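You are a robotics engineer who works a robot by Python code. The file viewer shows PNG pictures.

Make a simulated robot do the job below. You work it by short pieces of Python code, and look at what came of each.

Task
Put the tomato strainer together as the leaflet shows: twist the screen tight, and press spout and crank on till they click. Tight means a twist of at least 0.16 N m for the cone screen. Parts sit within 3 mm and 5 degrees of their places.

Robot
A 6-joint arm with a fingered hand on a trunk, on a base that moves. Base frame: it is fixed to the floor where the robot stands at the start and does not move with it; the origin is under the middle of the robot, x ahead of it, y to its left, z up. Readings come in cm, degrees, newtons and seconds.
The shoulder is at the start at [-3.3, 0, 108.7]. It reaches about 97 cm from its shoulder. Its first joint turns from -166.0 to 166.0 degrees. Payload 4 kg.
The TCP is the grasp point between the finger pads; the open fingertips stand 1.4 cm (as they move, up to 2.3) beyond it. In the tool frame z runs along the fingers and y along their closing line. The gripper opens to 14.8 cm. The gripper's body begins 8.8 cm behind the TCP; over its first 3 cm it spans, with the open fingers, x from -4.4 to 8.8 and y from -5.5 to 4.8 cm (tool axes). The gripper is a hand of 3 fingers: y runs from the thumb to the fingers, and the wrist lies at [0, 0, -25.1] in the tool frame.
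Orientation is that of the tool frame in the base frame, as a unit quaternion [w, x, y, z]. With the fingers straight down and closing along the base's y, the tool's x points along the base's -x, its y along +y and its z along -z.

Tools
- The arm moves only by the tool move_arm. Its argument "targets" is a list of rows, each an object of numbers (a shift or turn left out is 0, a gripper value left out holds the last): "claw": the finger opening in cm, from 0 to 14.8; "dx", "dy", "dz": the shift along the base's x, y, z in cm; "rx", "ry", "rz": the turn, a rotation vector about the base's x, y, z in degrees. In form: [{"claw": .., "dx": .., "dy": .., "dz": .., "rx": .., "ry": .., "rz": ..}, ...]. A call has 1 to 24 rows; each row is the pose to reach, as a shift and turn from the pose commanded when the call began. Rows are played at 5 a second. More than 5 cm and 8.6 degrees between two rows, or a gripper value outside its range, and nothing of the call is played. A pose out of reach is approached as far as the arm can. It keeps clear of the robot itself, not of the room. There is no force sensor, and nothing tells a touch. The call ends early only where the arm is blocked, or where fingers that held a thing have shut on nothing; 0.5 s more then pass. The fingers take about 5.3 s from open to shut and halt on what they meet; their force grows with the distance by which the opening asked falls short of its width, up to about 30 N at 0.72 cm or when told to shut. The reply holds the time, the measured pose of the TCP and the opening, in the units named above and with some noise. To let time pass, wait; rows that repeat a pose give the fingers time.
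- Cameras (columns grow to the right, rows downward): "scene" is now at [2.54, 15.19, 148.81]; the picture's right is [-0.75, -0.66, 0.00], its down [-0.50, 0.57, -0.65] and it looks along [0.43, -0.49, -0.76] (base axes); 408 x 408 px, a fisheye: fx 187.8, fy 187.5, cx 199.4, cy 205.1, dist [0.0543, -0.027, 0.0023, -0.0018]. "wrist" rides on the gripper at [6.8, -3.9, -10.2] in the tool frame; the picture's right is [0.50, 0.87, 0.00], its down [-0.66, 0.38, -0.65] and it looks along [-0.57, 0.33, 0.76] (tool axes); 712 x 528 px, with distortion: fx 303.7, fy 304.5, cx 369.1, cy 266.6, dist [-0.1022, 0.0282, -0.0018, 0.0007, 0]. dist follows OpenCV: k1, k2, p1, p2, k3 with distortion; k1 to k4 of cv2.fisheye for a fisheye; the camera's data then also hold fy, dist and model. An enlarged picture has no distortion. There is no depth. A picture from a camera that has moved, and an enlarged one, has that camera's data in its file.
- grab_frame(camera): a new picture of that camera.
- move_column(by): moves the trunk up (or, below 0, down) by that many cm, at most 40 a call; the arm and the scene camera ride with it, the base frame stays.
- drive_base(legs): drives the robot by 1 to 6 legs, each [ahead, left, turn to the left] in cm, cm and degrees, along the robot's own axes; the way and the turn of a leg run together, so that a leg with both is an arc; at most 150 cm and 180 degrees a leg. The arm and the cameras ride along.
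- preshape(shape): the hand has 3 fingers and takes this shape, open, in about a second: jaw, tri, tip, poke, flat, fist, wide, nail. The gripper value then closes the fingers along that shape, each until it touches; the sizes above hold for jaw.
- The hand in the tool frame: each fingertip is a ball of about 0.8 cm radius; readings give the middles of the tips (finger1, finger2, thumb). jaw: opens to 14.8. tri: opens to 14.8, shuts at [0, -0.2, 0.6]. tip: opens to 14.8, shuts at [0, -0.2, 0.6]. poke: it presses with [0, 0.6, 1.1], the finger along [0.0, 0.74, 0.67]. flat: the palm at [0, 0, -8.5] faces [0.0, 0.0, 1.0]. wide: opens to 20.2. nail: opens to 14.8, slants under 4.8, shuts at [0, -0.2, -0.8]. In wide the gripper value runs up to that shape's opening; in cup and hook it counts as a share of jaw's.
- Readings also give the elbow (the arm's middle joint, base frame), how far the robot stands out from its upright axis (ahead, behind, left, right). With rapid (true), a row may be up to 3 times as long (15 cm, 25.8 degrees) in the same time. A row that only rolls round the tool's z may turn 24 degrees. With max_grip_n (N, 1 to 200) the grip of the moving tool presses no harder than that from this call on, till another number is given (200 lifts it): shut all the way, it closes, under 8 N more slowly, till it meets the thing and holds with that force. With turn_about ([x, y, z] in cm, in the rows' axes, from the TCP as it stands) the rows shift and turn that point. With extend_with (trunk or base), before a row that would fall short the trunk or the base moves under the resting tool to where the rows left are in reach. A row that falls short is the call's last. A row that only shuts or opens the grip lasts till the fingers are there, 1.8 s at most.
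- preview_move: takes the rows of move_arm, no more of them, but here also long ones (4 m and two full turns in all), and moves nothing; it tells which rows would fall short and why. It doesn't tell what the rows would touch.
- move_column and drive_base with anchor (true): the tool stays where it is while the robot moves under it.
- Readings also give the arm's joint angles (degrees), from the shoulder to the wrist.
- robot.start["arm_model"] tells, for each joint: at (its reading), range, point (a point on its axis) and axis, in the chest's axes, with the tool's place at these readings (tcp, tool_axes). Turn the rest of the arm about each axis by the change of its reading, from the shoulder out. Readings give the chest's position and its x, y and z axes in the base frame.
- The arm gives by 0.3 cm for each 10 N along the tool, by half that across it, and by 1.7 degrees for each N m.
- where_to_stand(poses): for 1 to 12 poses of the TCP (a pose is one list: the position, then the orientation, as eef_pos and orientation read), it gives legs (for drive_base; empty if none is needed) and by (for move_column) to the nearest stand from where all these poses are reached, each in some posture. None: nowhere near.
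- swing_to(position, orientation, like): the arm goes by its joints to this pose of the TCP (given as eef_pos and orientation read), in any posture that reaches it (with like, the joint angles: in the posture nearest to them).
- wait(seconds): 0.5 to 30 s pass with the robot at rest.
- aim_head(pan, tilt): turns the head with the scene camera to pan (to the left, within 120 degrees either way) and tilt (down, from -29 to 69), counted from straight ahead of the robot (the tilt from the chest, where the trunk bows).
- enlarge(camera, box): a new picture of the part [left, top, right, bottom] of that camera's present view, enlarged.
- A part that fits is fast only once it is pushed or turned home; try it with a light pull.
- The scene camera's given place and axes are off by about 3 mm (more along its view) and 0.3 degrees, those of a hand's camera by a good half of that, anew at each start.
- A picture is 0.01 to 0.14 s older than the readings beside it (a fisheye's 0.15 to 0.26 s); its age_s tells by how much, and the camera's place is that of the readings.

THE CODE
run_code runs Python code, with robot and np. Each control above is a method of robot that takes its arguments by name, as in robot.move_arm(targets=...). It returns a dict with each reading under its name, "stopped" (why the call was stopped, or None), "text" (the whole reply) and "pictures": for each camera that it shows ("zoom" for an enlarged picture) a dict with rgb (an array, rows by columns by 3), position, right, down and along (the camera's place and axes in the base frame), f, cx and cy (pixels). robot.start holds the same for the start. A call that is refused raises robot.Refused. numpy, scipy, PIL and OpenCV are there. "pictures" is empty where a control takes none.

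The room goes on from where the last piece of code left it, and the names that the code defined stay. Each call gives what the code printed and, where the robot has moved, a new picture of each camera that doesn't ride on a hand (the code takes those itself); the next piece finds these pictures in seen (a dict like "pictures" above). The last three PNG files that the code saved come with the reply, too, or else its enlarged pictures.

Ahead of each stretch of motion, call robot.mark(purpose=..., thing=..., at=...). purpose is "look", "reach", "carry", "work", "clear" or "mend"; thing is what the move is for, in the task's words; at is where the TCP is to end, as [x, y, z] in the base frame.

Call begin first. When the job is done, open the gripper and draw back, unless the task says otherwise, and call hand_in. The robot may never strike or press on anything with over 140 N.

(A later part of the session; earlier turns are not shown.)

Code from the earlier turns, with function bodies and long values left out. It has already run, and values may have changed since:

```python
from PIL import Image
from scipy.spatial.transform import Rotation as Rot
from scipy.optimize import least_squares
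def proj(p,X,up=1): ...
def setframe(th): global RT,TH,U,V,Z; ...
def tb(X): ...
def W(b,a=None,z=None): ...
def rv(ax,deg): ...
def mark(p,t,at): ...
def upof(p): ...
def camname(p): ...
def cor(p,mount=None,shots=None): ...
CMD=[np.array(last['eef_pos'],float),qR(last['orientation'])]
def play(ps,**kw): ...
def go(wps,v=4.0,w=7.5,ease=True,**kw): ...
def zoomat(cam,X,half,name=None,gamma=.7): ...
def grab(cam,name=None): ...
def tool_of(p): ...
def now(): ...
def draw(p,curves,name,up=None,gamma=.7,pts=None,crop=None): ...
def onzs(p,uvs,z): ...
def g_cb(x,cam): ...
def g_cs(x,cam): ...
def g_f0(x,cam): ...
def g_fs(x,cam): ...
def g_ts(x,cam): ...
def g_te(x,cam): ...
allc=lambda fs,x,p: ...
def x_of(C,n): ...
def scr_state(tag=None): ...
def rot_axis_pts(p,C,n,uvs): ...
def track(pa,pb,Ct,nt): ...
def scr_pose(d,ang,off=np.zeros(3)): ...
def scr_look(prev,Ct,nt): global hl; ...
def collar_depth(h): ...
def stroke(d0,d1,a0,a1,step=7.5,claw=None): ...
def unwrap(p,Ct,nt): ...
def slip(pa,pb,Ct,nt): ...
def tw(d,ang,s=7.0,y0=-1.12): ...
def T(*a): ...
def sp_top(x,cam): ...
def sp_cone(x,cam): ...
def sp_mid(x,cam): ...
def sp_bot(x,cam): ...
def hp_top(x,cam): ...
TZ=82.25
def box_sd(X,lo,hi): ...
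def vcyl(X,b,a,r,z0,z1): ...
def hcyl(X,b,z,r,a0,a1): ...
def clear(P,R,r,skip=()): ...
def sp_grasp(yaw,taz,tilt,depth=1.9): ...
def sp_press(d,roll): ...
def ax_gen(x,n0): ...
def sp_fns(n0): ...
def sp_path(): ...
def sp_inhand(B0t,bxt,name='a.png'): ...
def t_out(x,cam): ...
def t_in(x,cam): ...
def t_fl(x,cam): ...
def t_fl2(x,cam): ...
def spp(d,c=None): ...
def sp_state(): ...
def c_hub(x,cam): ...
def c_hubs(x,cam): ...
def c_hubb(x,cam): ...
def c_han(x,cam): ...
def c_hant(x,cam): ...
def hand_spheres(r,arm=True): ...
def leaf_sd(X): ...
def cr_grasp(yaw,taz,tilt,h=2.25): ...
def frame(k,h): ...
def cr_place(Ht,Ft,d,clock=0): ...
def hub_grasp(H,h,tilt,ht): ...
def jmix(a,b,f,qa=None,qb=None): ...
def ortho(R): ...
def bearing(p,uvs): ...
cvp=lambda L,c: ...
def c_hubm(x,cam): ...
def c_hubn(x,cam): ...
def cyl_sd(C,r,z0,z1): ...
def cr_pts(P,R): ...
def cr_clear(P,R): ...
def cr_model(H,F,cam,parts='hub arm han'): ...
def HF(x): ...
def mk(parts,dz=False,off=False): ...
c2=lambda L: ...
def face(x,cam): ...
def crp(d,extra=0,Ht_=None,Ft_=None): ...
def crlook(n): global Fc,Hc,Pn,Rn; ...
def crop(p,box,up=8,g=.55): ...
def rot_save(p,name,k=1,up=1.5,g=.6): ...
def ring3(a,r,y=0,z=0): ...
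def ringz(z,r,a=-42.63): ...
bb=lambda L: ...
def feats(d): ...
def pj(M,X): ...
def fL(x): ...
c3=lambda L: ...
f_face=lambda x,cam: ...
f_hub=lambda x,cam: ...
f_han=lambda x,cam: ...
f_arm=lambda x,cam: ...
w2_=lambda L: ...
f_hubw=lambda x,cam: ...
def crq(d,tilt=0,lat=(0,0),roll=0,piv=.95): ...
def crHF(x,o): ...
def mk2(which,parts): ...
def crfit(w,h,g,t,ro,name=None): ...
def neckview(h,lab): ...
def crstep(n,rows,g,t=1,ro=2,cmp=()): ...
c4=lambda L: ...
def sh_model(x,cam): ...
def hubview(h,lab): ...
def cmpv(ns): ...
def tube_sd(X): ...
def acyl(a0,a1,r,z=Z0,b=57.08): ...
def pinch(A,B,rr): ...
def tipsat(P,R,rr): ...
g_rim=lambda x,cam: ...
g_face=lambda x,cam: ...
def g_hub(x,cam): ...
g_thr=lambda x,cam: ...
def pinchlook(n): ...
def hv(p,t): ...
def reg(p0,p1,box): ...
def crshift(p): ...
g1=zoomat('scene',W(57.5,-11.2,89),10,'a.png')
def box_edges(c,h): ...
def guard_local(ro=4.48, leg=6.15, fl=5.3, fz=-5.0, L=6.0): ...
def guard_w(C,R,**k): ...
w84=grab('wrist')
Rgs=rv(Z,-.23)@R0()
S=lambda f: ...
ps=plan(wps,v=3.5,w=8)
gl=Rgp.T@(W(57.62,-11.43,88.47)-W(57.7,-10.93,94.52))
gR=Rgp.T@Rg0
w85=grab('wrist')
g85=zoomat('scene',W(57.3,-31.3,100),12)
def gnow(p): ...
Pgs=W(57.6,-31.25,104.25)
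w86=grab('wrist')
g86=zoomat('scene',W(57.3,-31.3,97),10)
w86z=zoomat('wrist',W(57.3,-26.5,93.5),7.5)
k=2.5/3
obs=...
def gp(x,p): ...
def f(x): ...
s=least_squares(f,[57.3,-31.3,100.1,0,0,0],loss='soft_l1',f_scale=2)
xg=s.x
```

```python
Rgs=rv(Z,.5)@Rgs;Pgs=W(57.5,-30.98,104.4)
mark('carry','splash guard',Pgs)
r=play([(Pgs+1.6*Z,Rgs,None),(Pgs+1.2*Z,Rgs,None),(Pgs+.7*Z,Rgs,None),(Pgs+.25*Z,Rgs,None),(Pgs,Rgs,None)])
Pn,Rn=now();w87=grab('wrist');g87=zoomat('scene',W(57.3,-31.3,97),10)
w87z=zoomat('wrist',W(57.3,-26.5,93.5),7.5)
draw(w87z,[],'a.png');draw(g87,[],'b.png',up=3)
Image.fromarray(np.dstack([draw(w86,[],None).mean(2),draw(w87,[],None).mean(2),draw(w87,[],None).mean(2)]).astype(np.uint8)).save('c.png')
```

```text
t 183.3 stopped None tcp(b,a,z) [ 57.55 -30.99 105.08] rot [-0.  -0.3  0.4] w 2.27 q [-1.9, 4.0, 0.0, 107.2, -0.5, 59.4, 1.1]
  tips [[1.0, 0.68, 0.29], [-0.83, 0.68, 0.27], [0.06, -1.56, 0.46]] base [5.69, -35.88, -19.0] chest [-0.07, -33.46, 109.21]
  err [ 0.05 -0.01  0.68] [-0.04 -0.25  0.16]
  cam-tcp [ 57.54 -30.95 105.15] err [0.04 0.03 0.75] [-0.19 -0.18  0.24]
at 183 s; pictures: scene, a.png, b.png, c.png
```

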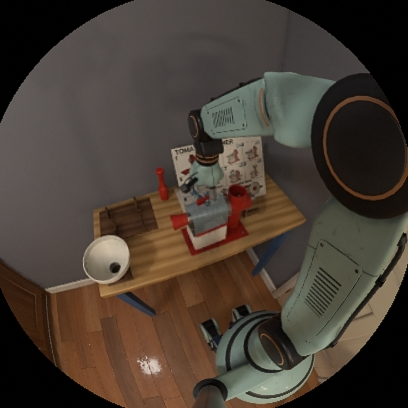

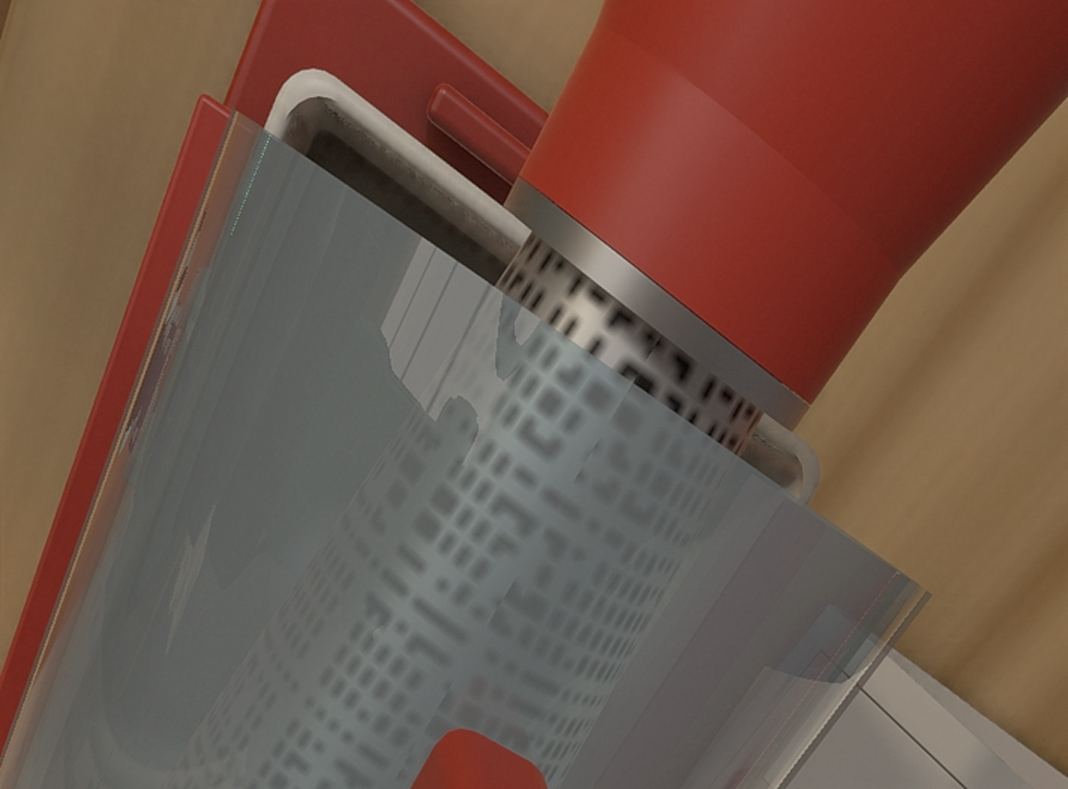

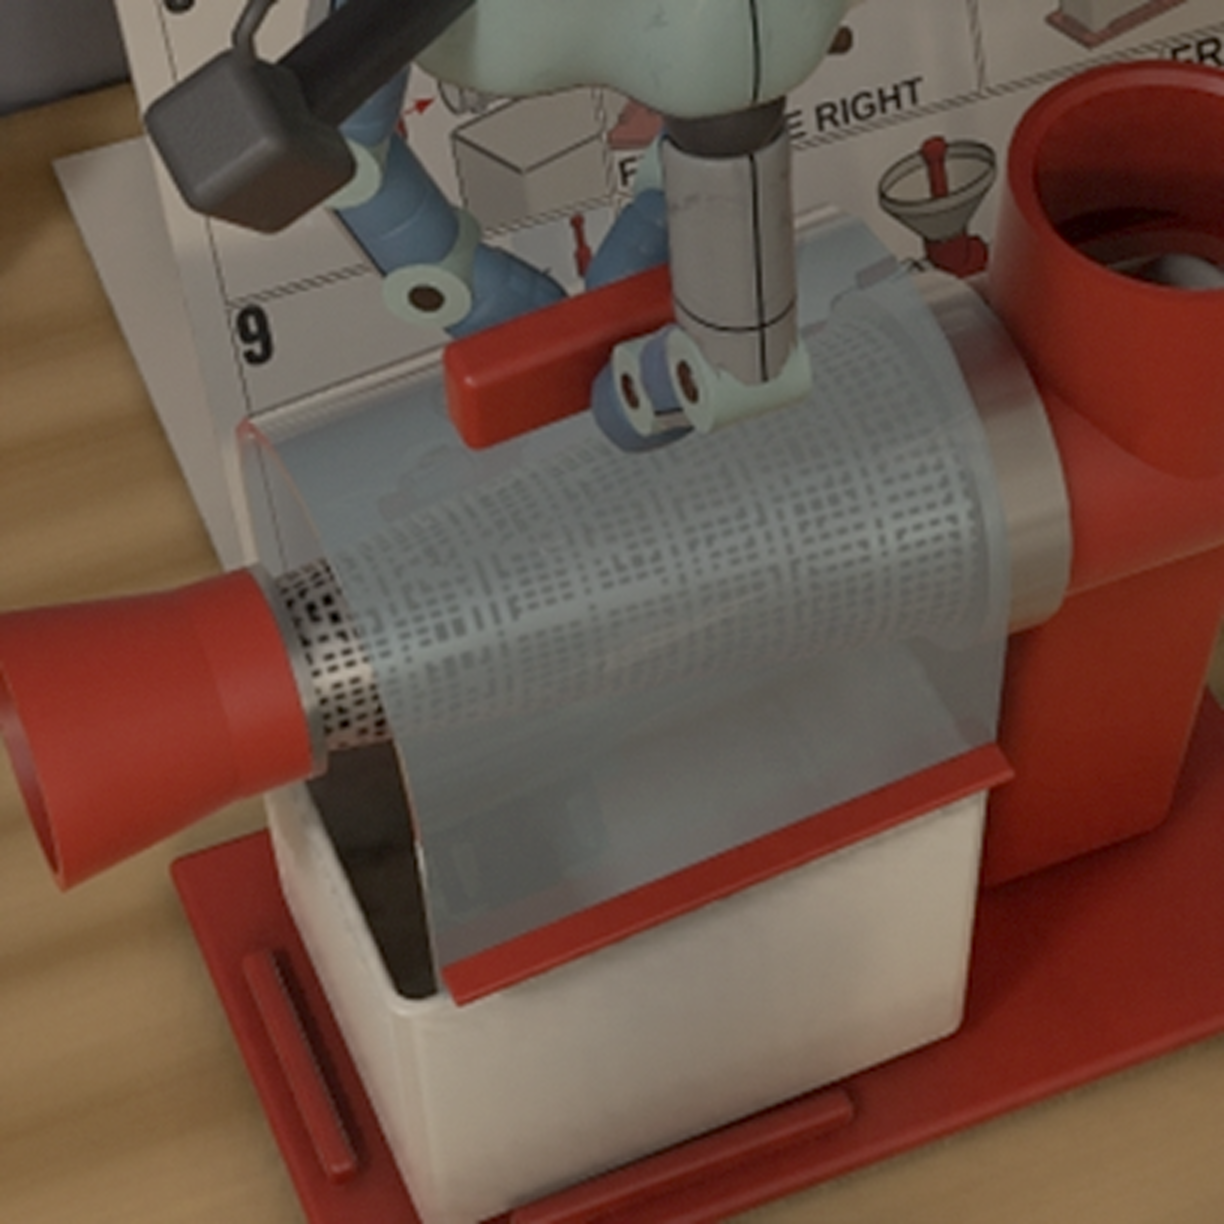

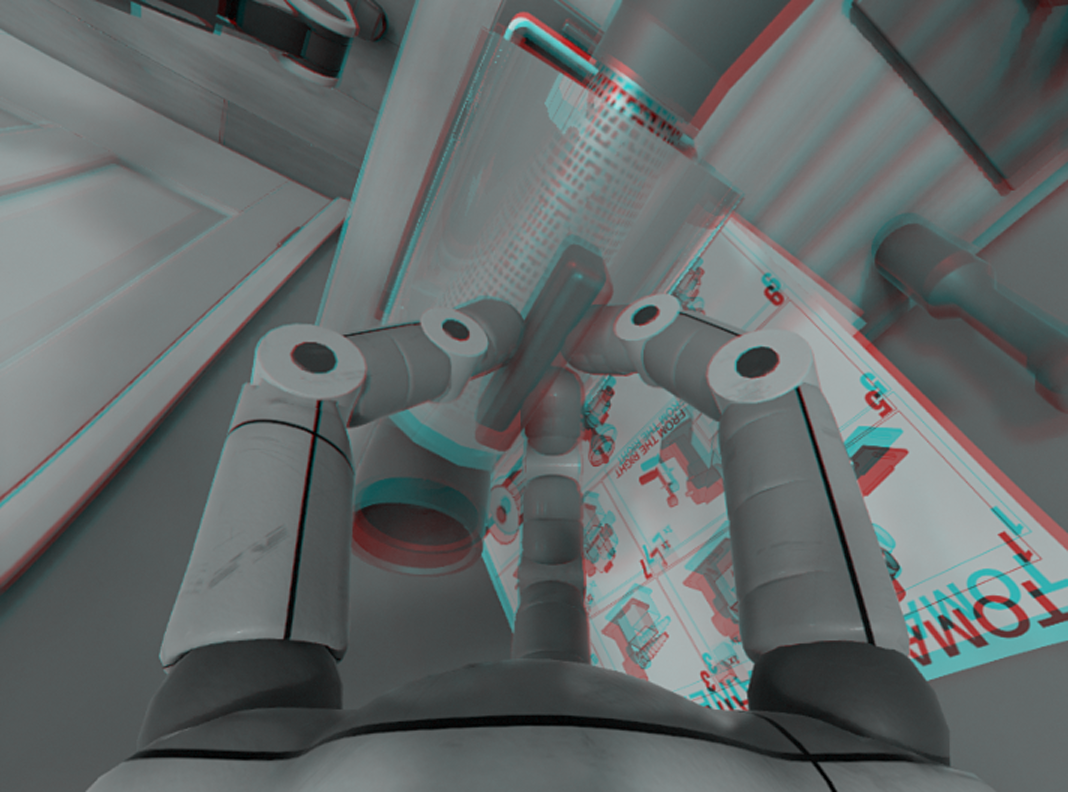

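```python
w87a=zoomat('wrist',W(52.3,-31.5,94.5),8);w87b=zoomat('wrist',W(61.5,-25.5,94),3.5);g87a=zoomat('scene',W(55,-32,95),6)
draw(w87a,[],'a.png',gamma=.6);draw(w87b,[],'b.png',gamma=.6);draw(g87a,[],'c.png',up=3,gamma=.6)
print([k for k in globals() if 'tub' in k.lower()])
```

```text
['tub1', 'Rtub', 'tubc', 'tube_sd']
at 183 s; pictures: a.png, b.png, c.png
```

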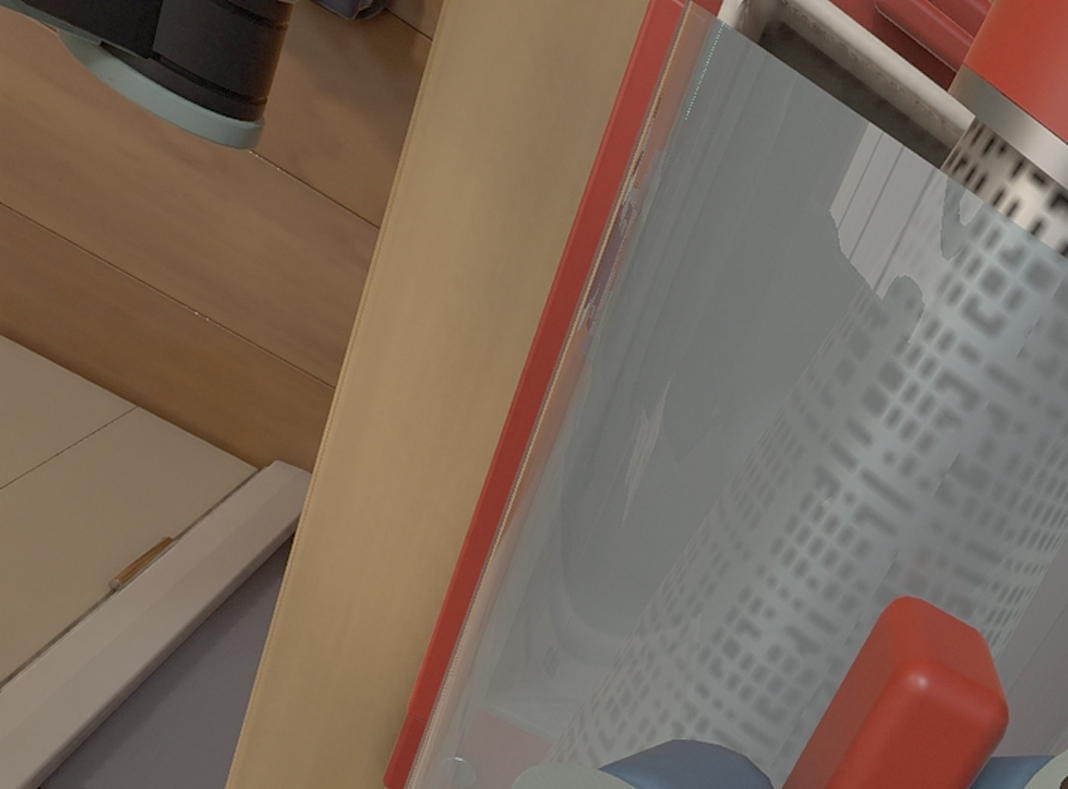

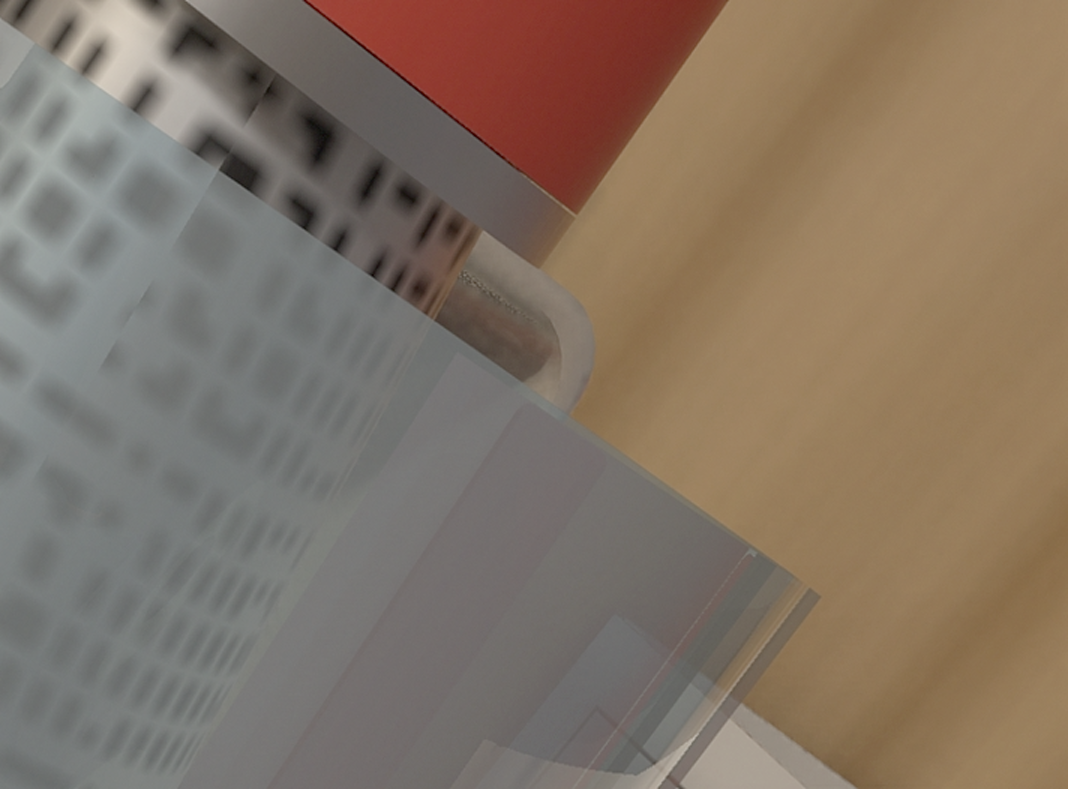

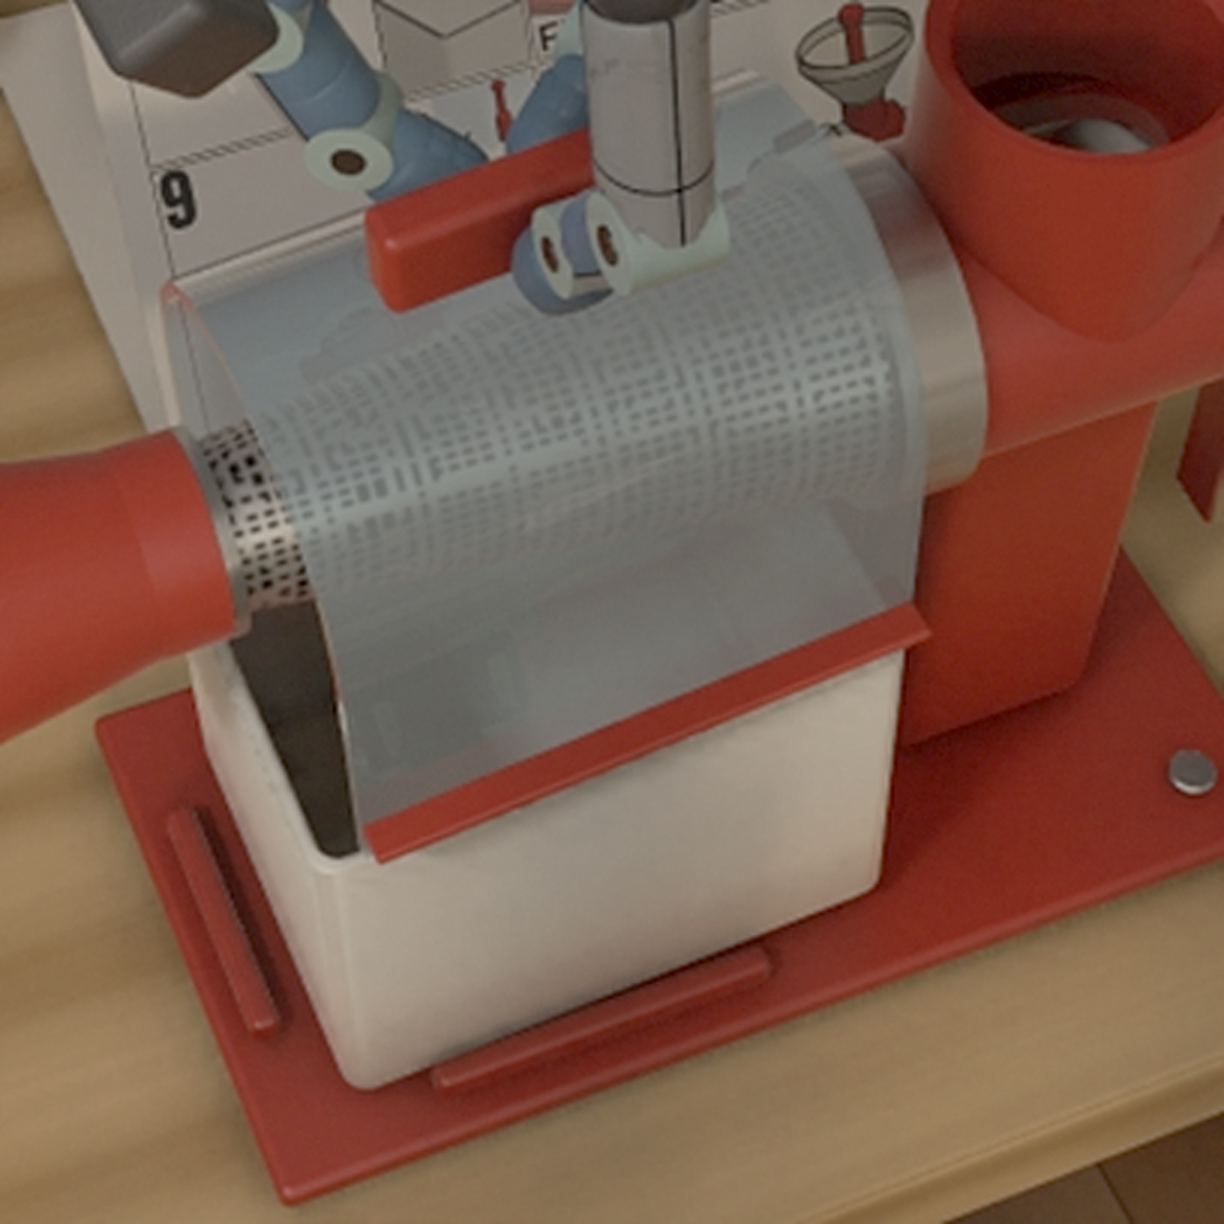

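```python
obs87=[(w87z,(203,95),(6,-5.35,-4.85),1),(w87b,(457,353),(6,4.28,-6.2),.5),(w87b,(526,403),(6,4.48,-5.15),.5),(w87b,(606,460),(6,5.35,-4.85),.5),(w87a,(385,782),(-6,-5.35,-4.85),1),(w87a,(918,682),(2.85,-.35,6.55),.3),
 (g87,(459*k,999*k),(6,-5.35,-4.85),1),(g87,(1014*k,771*k),(-6,-5.35,-4.85),1),(g87,(443*k,968*k),(6,-4.5,-4.85),1),(g87,(996*k,741*k),(-6,-4.5,-4.85),1),(g87,(472*k,380*k),(2.85,-.4,6.55),1)]
def gfit(obs,x0=[57.3,-31.3,99,0,0,0]):
    def f(x): return np.concatenate([(proj(cor(p),gp(x,q),upof(p))[0]-uv)*w for (p,uv,q,w) in obs])
    s=least_squares(f,x0,loss='soft_l1',f_scale=2);print(s.x.round(2),s.fun.round(1))
    for q in [(6,-4.48,-6.2),(-6,-4.48,-6.2),(6,4.48,-6.2),(-6,4.48,-6.2),(0,0,5.6)]: print('  ',q,tb(gp(s.x,q)).round(2))
    return s.x
x87=gfit(obs87)
print('left inner',onzs(w87z,[(340,107),(505,250)],93.05).tolist(),onzs(w87b,[(470,262),(540,315)],93.05).tolist())
print('left outer',onzs(w87z,[(335,80),(525,228)],93.05).tolist(),onzs(w87b,[(485,232),(560,285)],93.05).tolist())
print('front in/out',onzs(w87z,[(283,137),(267,128)],93.05).tolist(),'back in/out',onzs(w87b,[(555,400),(578,405)],93.05).tolist())
def gcur(x): 
    R=Rot.from_rotvec(np.radians(x[3]*V+x[4]*U+x[5]*Z)).as_matrix()@np.stack([U,V,Z],1);return guard_w(W(*x[:3]),R,fz=-4.85,fl=5.35,leg=6.2)
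def tubrim(b,a,yaw,hw,hl,z=93.05):
    R=rv(Z,yaw);return np.array([W(b,a,z)+R@(s1*hw*V+s2*hl*U) for s1,s2 in[(-1,-1),(-1,1),(1,1),(1,-1),(-1,-1)]])
draw(g87a,gcur(x87)+[tubrim(57.45,-31.3,1,5,6.5)],'a.png',up=3);draw(g85,[tubrim(57.45,-31.3,1,5,6.5),tubrim(57.45,-31.3,1,4.75,6.25)],'b.png',up=5,crop=(300,1100,1800,2040));draw(w87,gcur(x87)+[tubrim(57.45,-31.3,1,5,6.5)],'c.png',up=3,crop=(600,0,1600,1000))
```

```text
[ 56.93 -31.27  99.7   -3.41  -0.36   1.42] [ -6.1  -0.1  -0.5   3.4  -8.3  -2.6  -0.2   2.3  18.5 -64.6  -4.5   3.1  -3.2   2.6   0.4  -1.3  -4.5  -1.5  -2.3  -3.5  -2.7   0.2]
   (6, -4.48, -6.2) [ 52.35 -25.76  93.13]
   (-6, -4.48, -6.2) [ 52.64 -37.73  93.85]
   (6, 4.48, -6.2) [ 61.31 -25.53  93.18]
   (-6, 4.48, -6.2) [ 61.6  -37.51  93.9 ]
   (0, 0, 5.6) [ 56.89 -30.93 105.29]
left inner [[53.09, -24.9, 93.05], [55.97, -25.08, 93.05]] [[60.78, -24.95, 93.05], [61.52, -24.95, 93.05]]
left outer [[52.9, -24.69, 93.05], [56.08, -24.71, 93.05]] [[60.74, -24.73, 93.05], [61.51, -24.71, 93.05]]
front in/out [[52.55, -25.59, 93.05], [52.31, -25.62, 93.05]] back in/out [[62.06, -25.36, 93.05], [62.25, -25.29, 93.05]]
at 183 s; pictures: a.png, b.png, c.png
```

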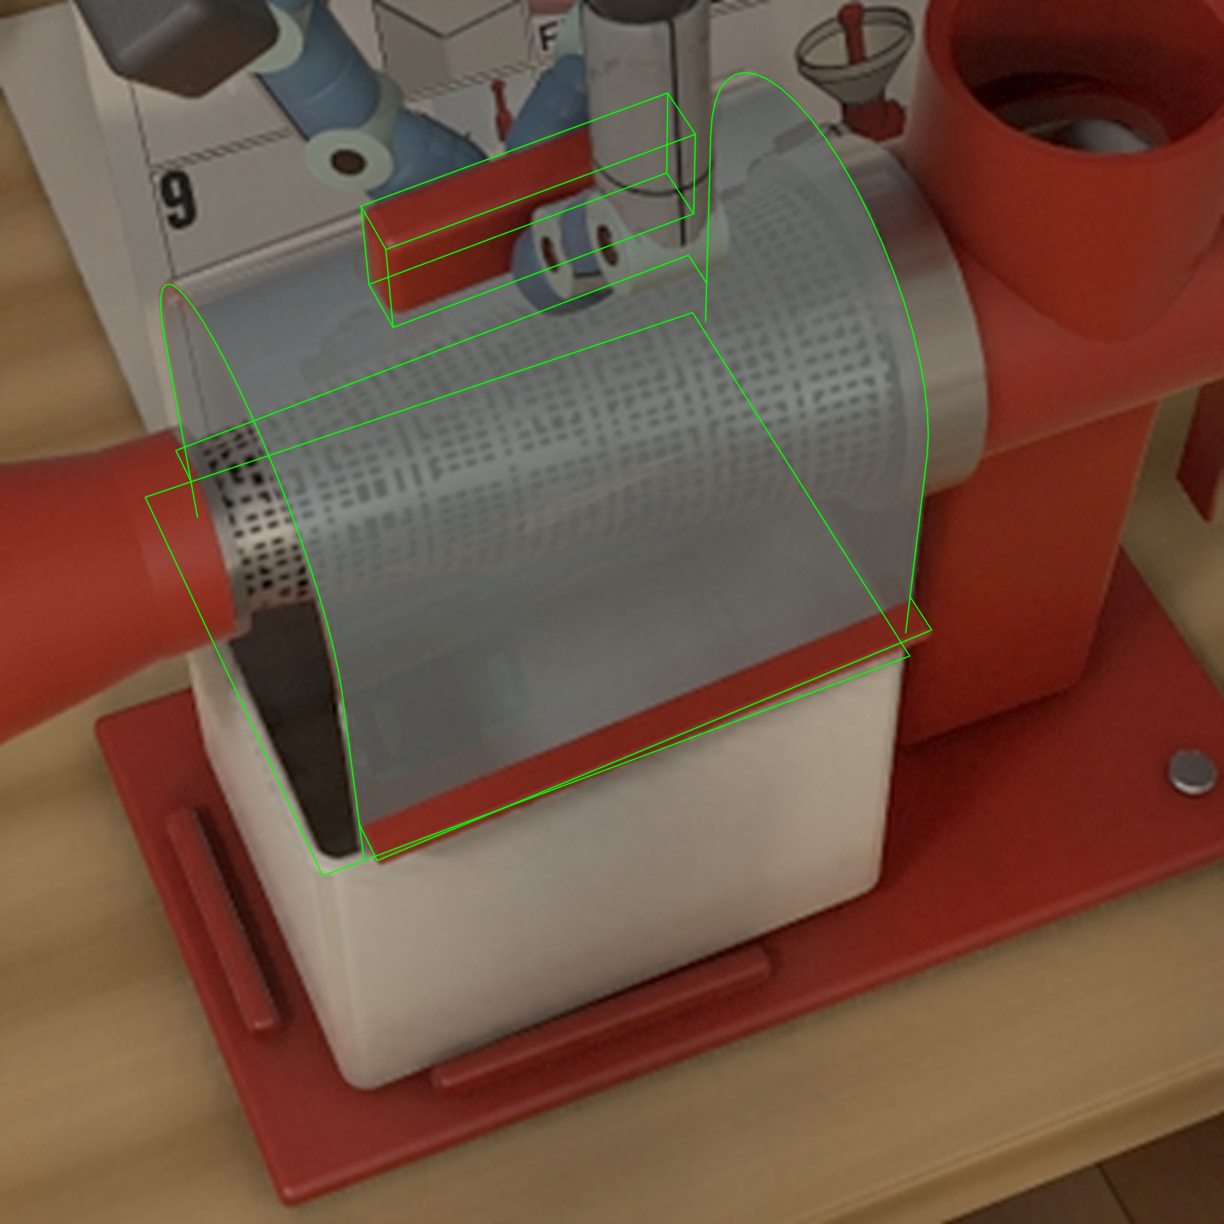

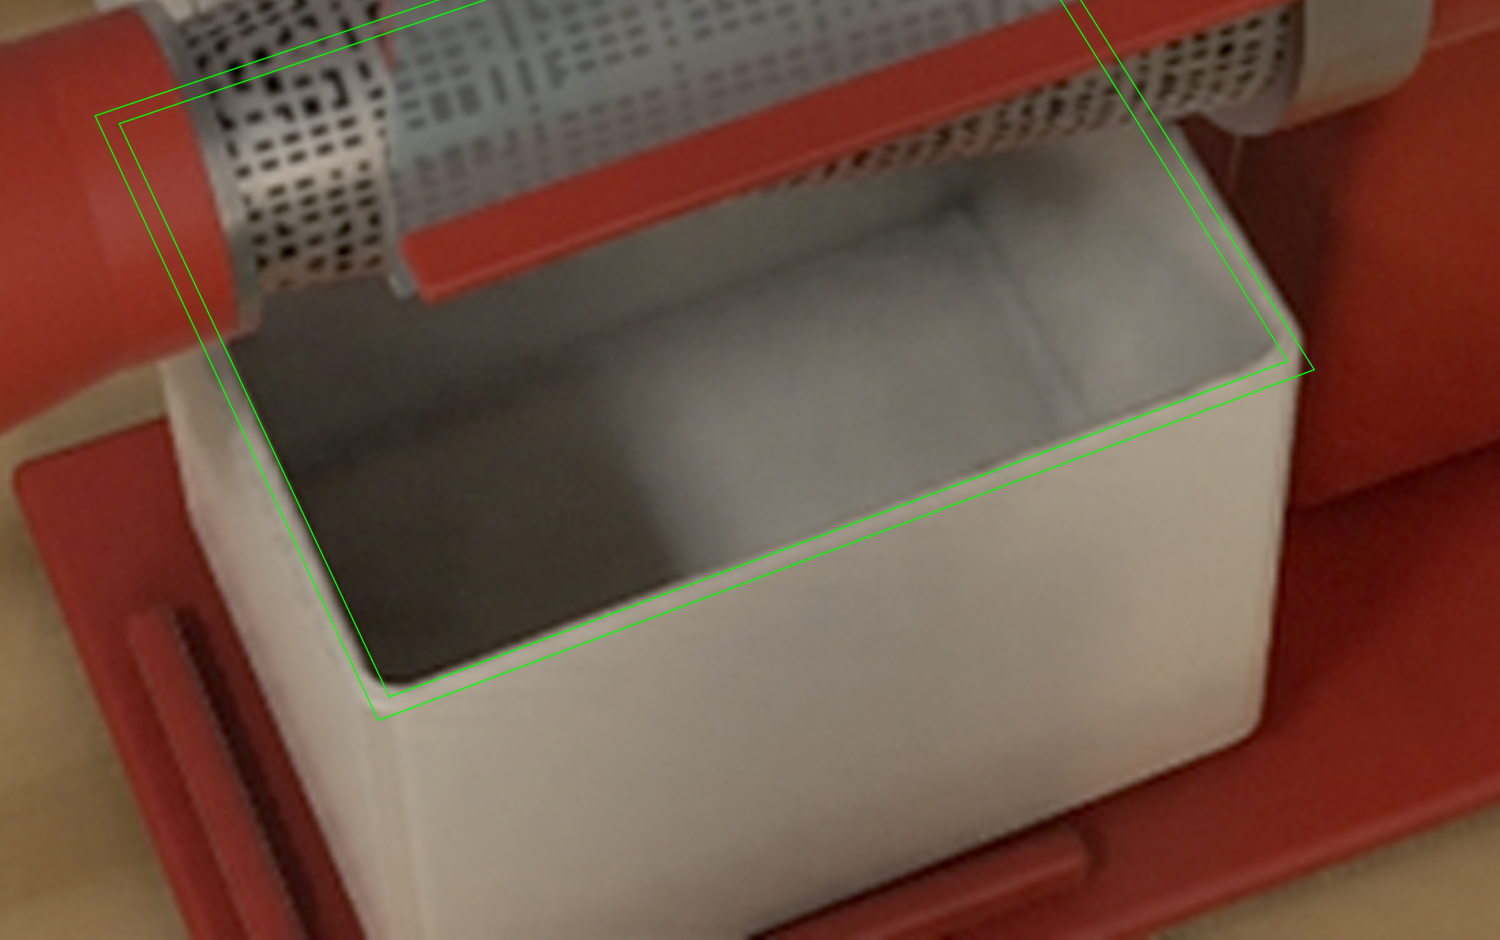

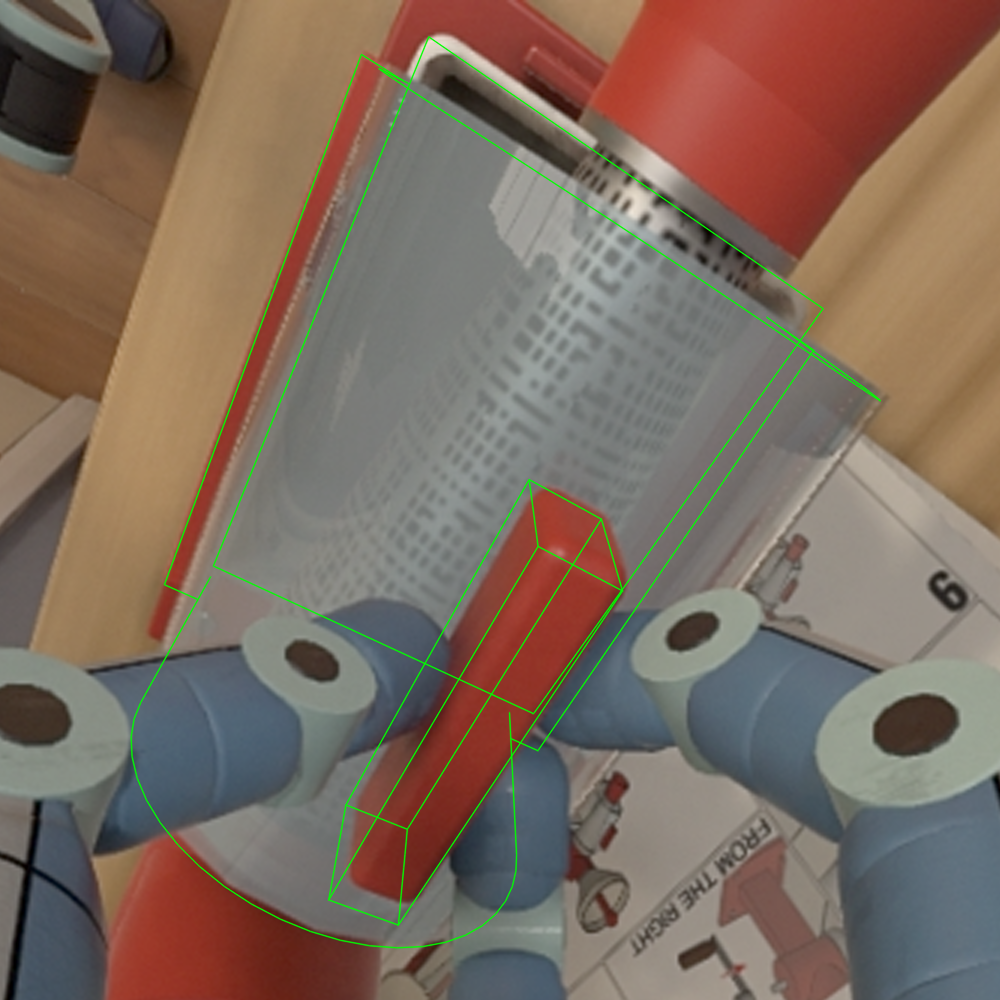

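```python
obs87[4]=(w87a,(409,706),(-6,-5.35,-4.85),1)
x87=gfit(obs87);x87w=gfit([o for o in obs87 if camname(o[0])=='wrist'],x87)
# guard's true dimensions from the close wrist view on the table
draw(w84,[],'a.png',up=6,crop=(1500,0,3100,1200),gamma=.6)
print(onzs(g1,[(828,684),(714,331),(434,826),(355,450)],83.6).tolist())
draw(g1,[],'b.png',up=8,crop=(1250,2050,2750,2750),gamma=.6)
draw(w87a,[],'c.png',up=4.5,crop=(1000,1900,1700,2367),gamma=.6)
```

```text
[ 57.   -31.29  99.54  -3.    -0.08   1.4 ] [-1.1  1.1  0.4  1.6 -7.6 -3.9  0.1  0.9 -0.2  7.5 -2.9  4.4 -4.5  3.3 -1.8  1.8 -5.8 -0.6 -4.4 -0.3 -1.5  0.2]
   (6, -4.48, -6.2) [ 52.39 -25.73  93.03]
   (-6, -4.48, -6.2) [ 52.68 -37.71  93.66]
   (6, 4.48, -6.2) [ 61.35 -25.52  93.03]
   (-6, 4.48, -6.2) [ 61.64 -37.5   93.66]
   (0, 0, 5.6) [ 56.99 -31.   105.13]
[ 57.   -31.24  99.46  -3.27  -0.16   1.15] [ 3.4 -1.3  0.5  1.3 -7.5 -4.6 -0.1  0.3  0.3  3.5 -1.6  0.8]
   (6, -4.48, -6.2) [ 52.42 -25.7   92.91]
   (-6, -4.48, -6.2) [ 52.66 -37.68  93.6 ]
   (6, 4.48, -6.2) [ 61.38 -25.52  92.93]
   (-6, 4.48, -6.2) [ 61.62 -37.5   93.62]
   (0, 0, 5.6) [ 56.98 -30.92 105.05]
[[51.59, -16.5, 83.6], [63.52, -16.64, 83.6], [51.77, -5.79, 83.6], [63.59, -5.91, 83.6]]
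at 183 s; pictures: a.png, b.png, c.png
```

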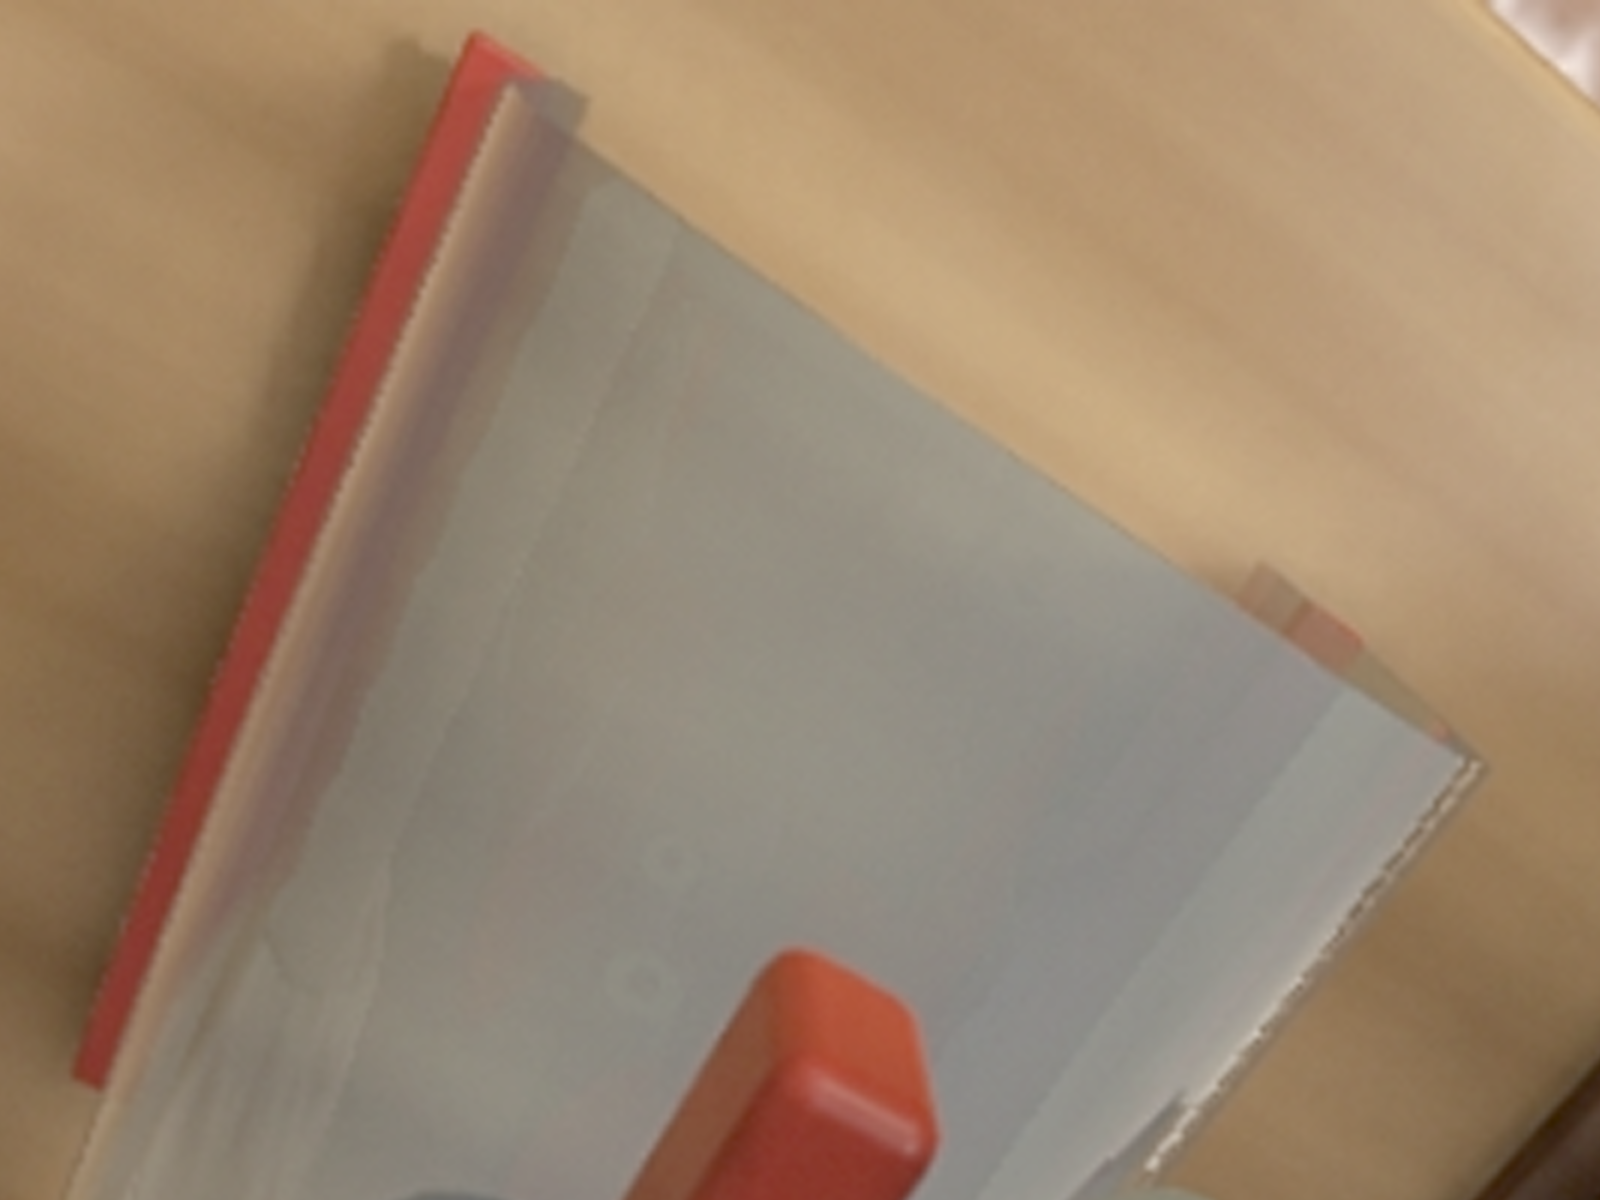

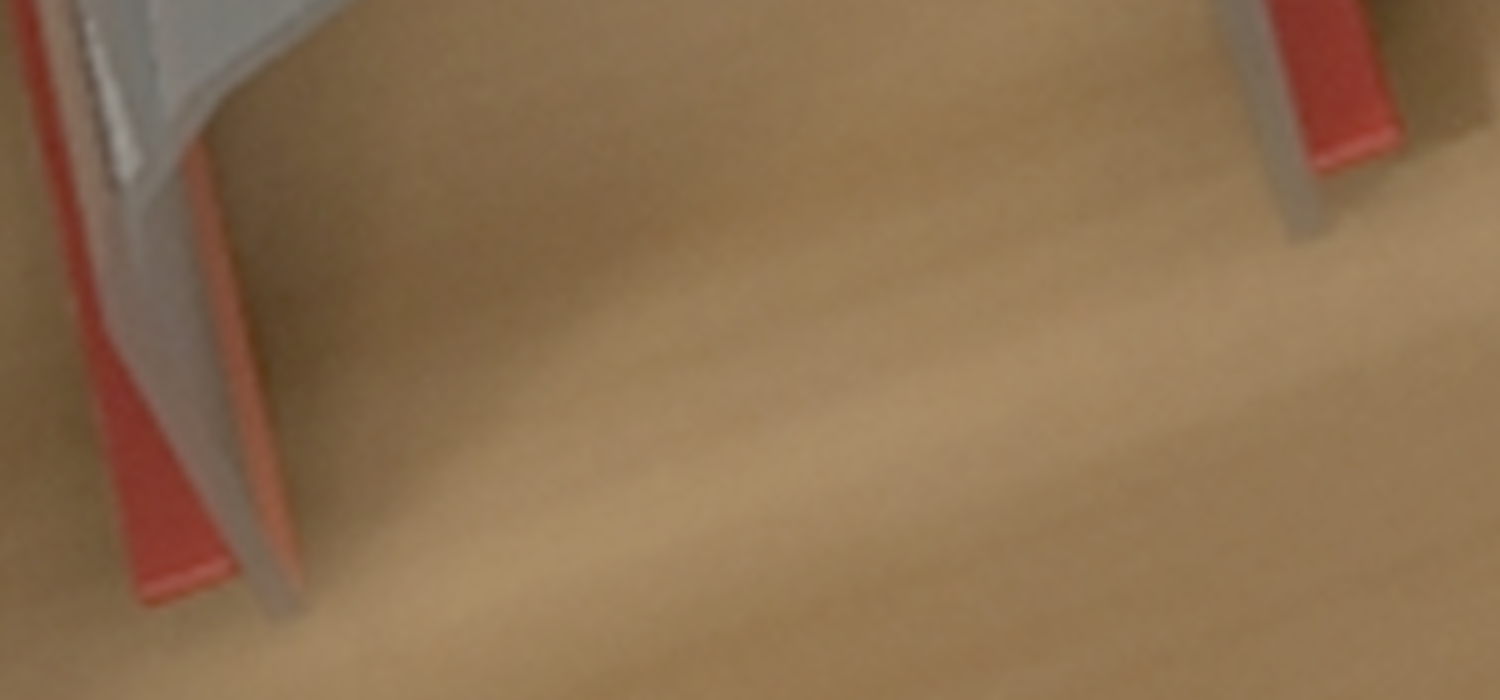

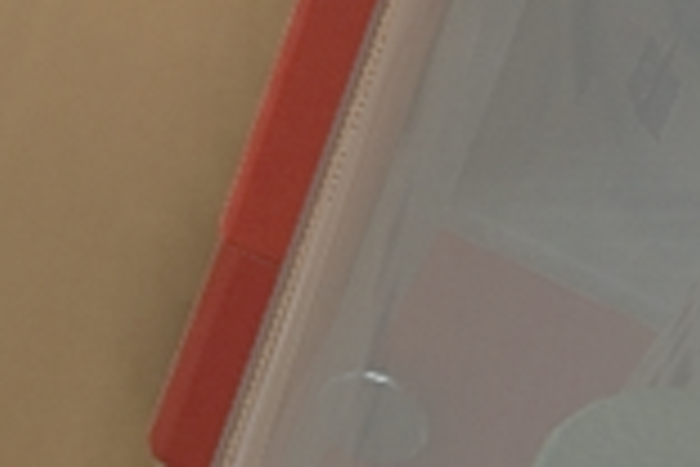

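```python
print('legs outer on table',onzs(g1,[((1325+1250)*2.5/8,(228+2050)*2.5/8),((277+1250)*2.5/8,(620+2050)*2.5/8),((1290+1250)*2.5/8,(240+2050)*2.5/8),((308+1250)*2.5/8,(608+2050)*2.5/8)],TZ).tolist())
T((w87a,(409,706)),(g87,(1014*k,771*k)));T((w87z,(203,95)),(g87,(459*k,999*k)));T((w86z,(249,85)),(g86,(431*k,968*k)))
T((w87a,(918,682)),(g87,(472*k,380*k)))
w87c=zoomat('wrist',W(54.5,-37.3,95),4.5)
im=draw(w87c,[],None,gamma=1).astype(float);im=np.clip((im-60)*3.2,0,255).astype(np.uint8);Image.fromarray(im).save('a.png')
A=draw(g86,[],None,up=6,crop=(1500,300,2300,1750),gamma=.6);B=draw(g87,[],None,up=6,crop=(1500,300,2300,1750),gamma=.6);Image.fromarray(np.hstack([A,B])).resize((1200,1088)).save('b.png')
A=draw(w86,[],None,up=4.5,crop=(1000,0,2400,1500),gamma=.6);B=draw(w87,[],None,up=4.5,crop=(1000,0,2400,1500),gamma=.6);Image.fromarray(np.hstack([A,B])).resize((1680,900)).save('c.png')
```

```text
legs outer on table [[51.68, -15.72, 82.25], [51.73, -6.64, 82.25], [51.69, -15.41, 82.25], [51.73, -6.9, 82.25]]
[ 51.79 -37.63  95.  ] [0.1, 0.1]
[ 51.52 -25.73  94.46] [0.07, 0.07]
[ 52.22 -25.57  94.68] [0.04, 0.04]
[ 56.66 -28.12 105.71] [0.08, 0.08]
at 183 s; pictures: a.png, b.png, c.png
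```

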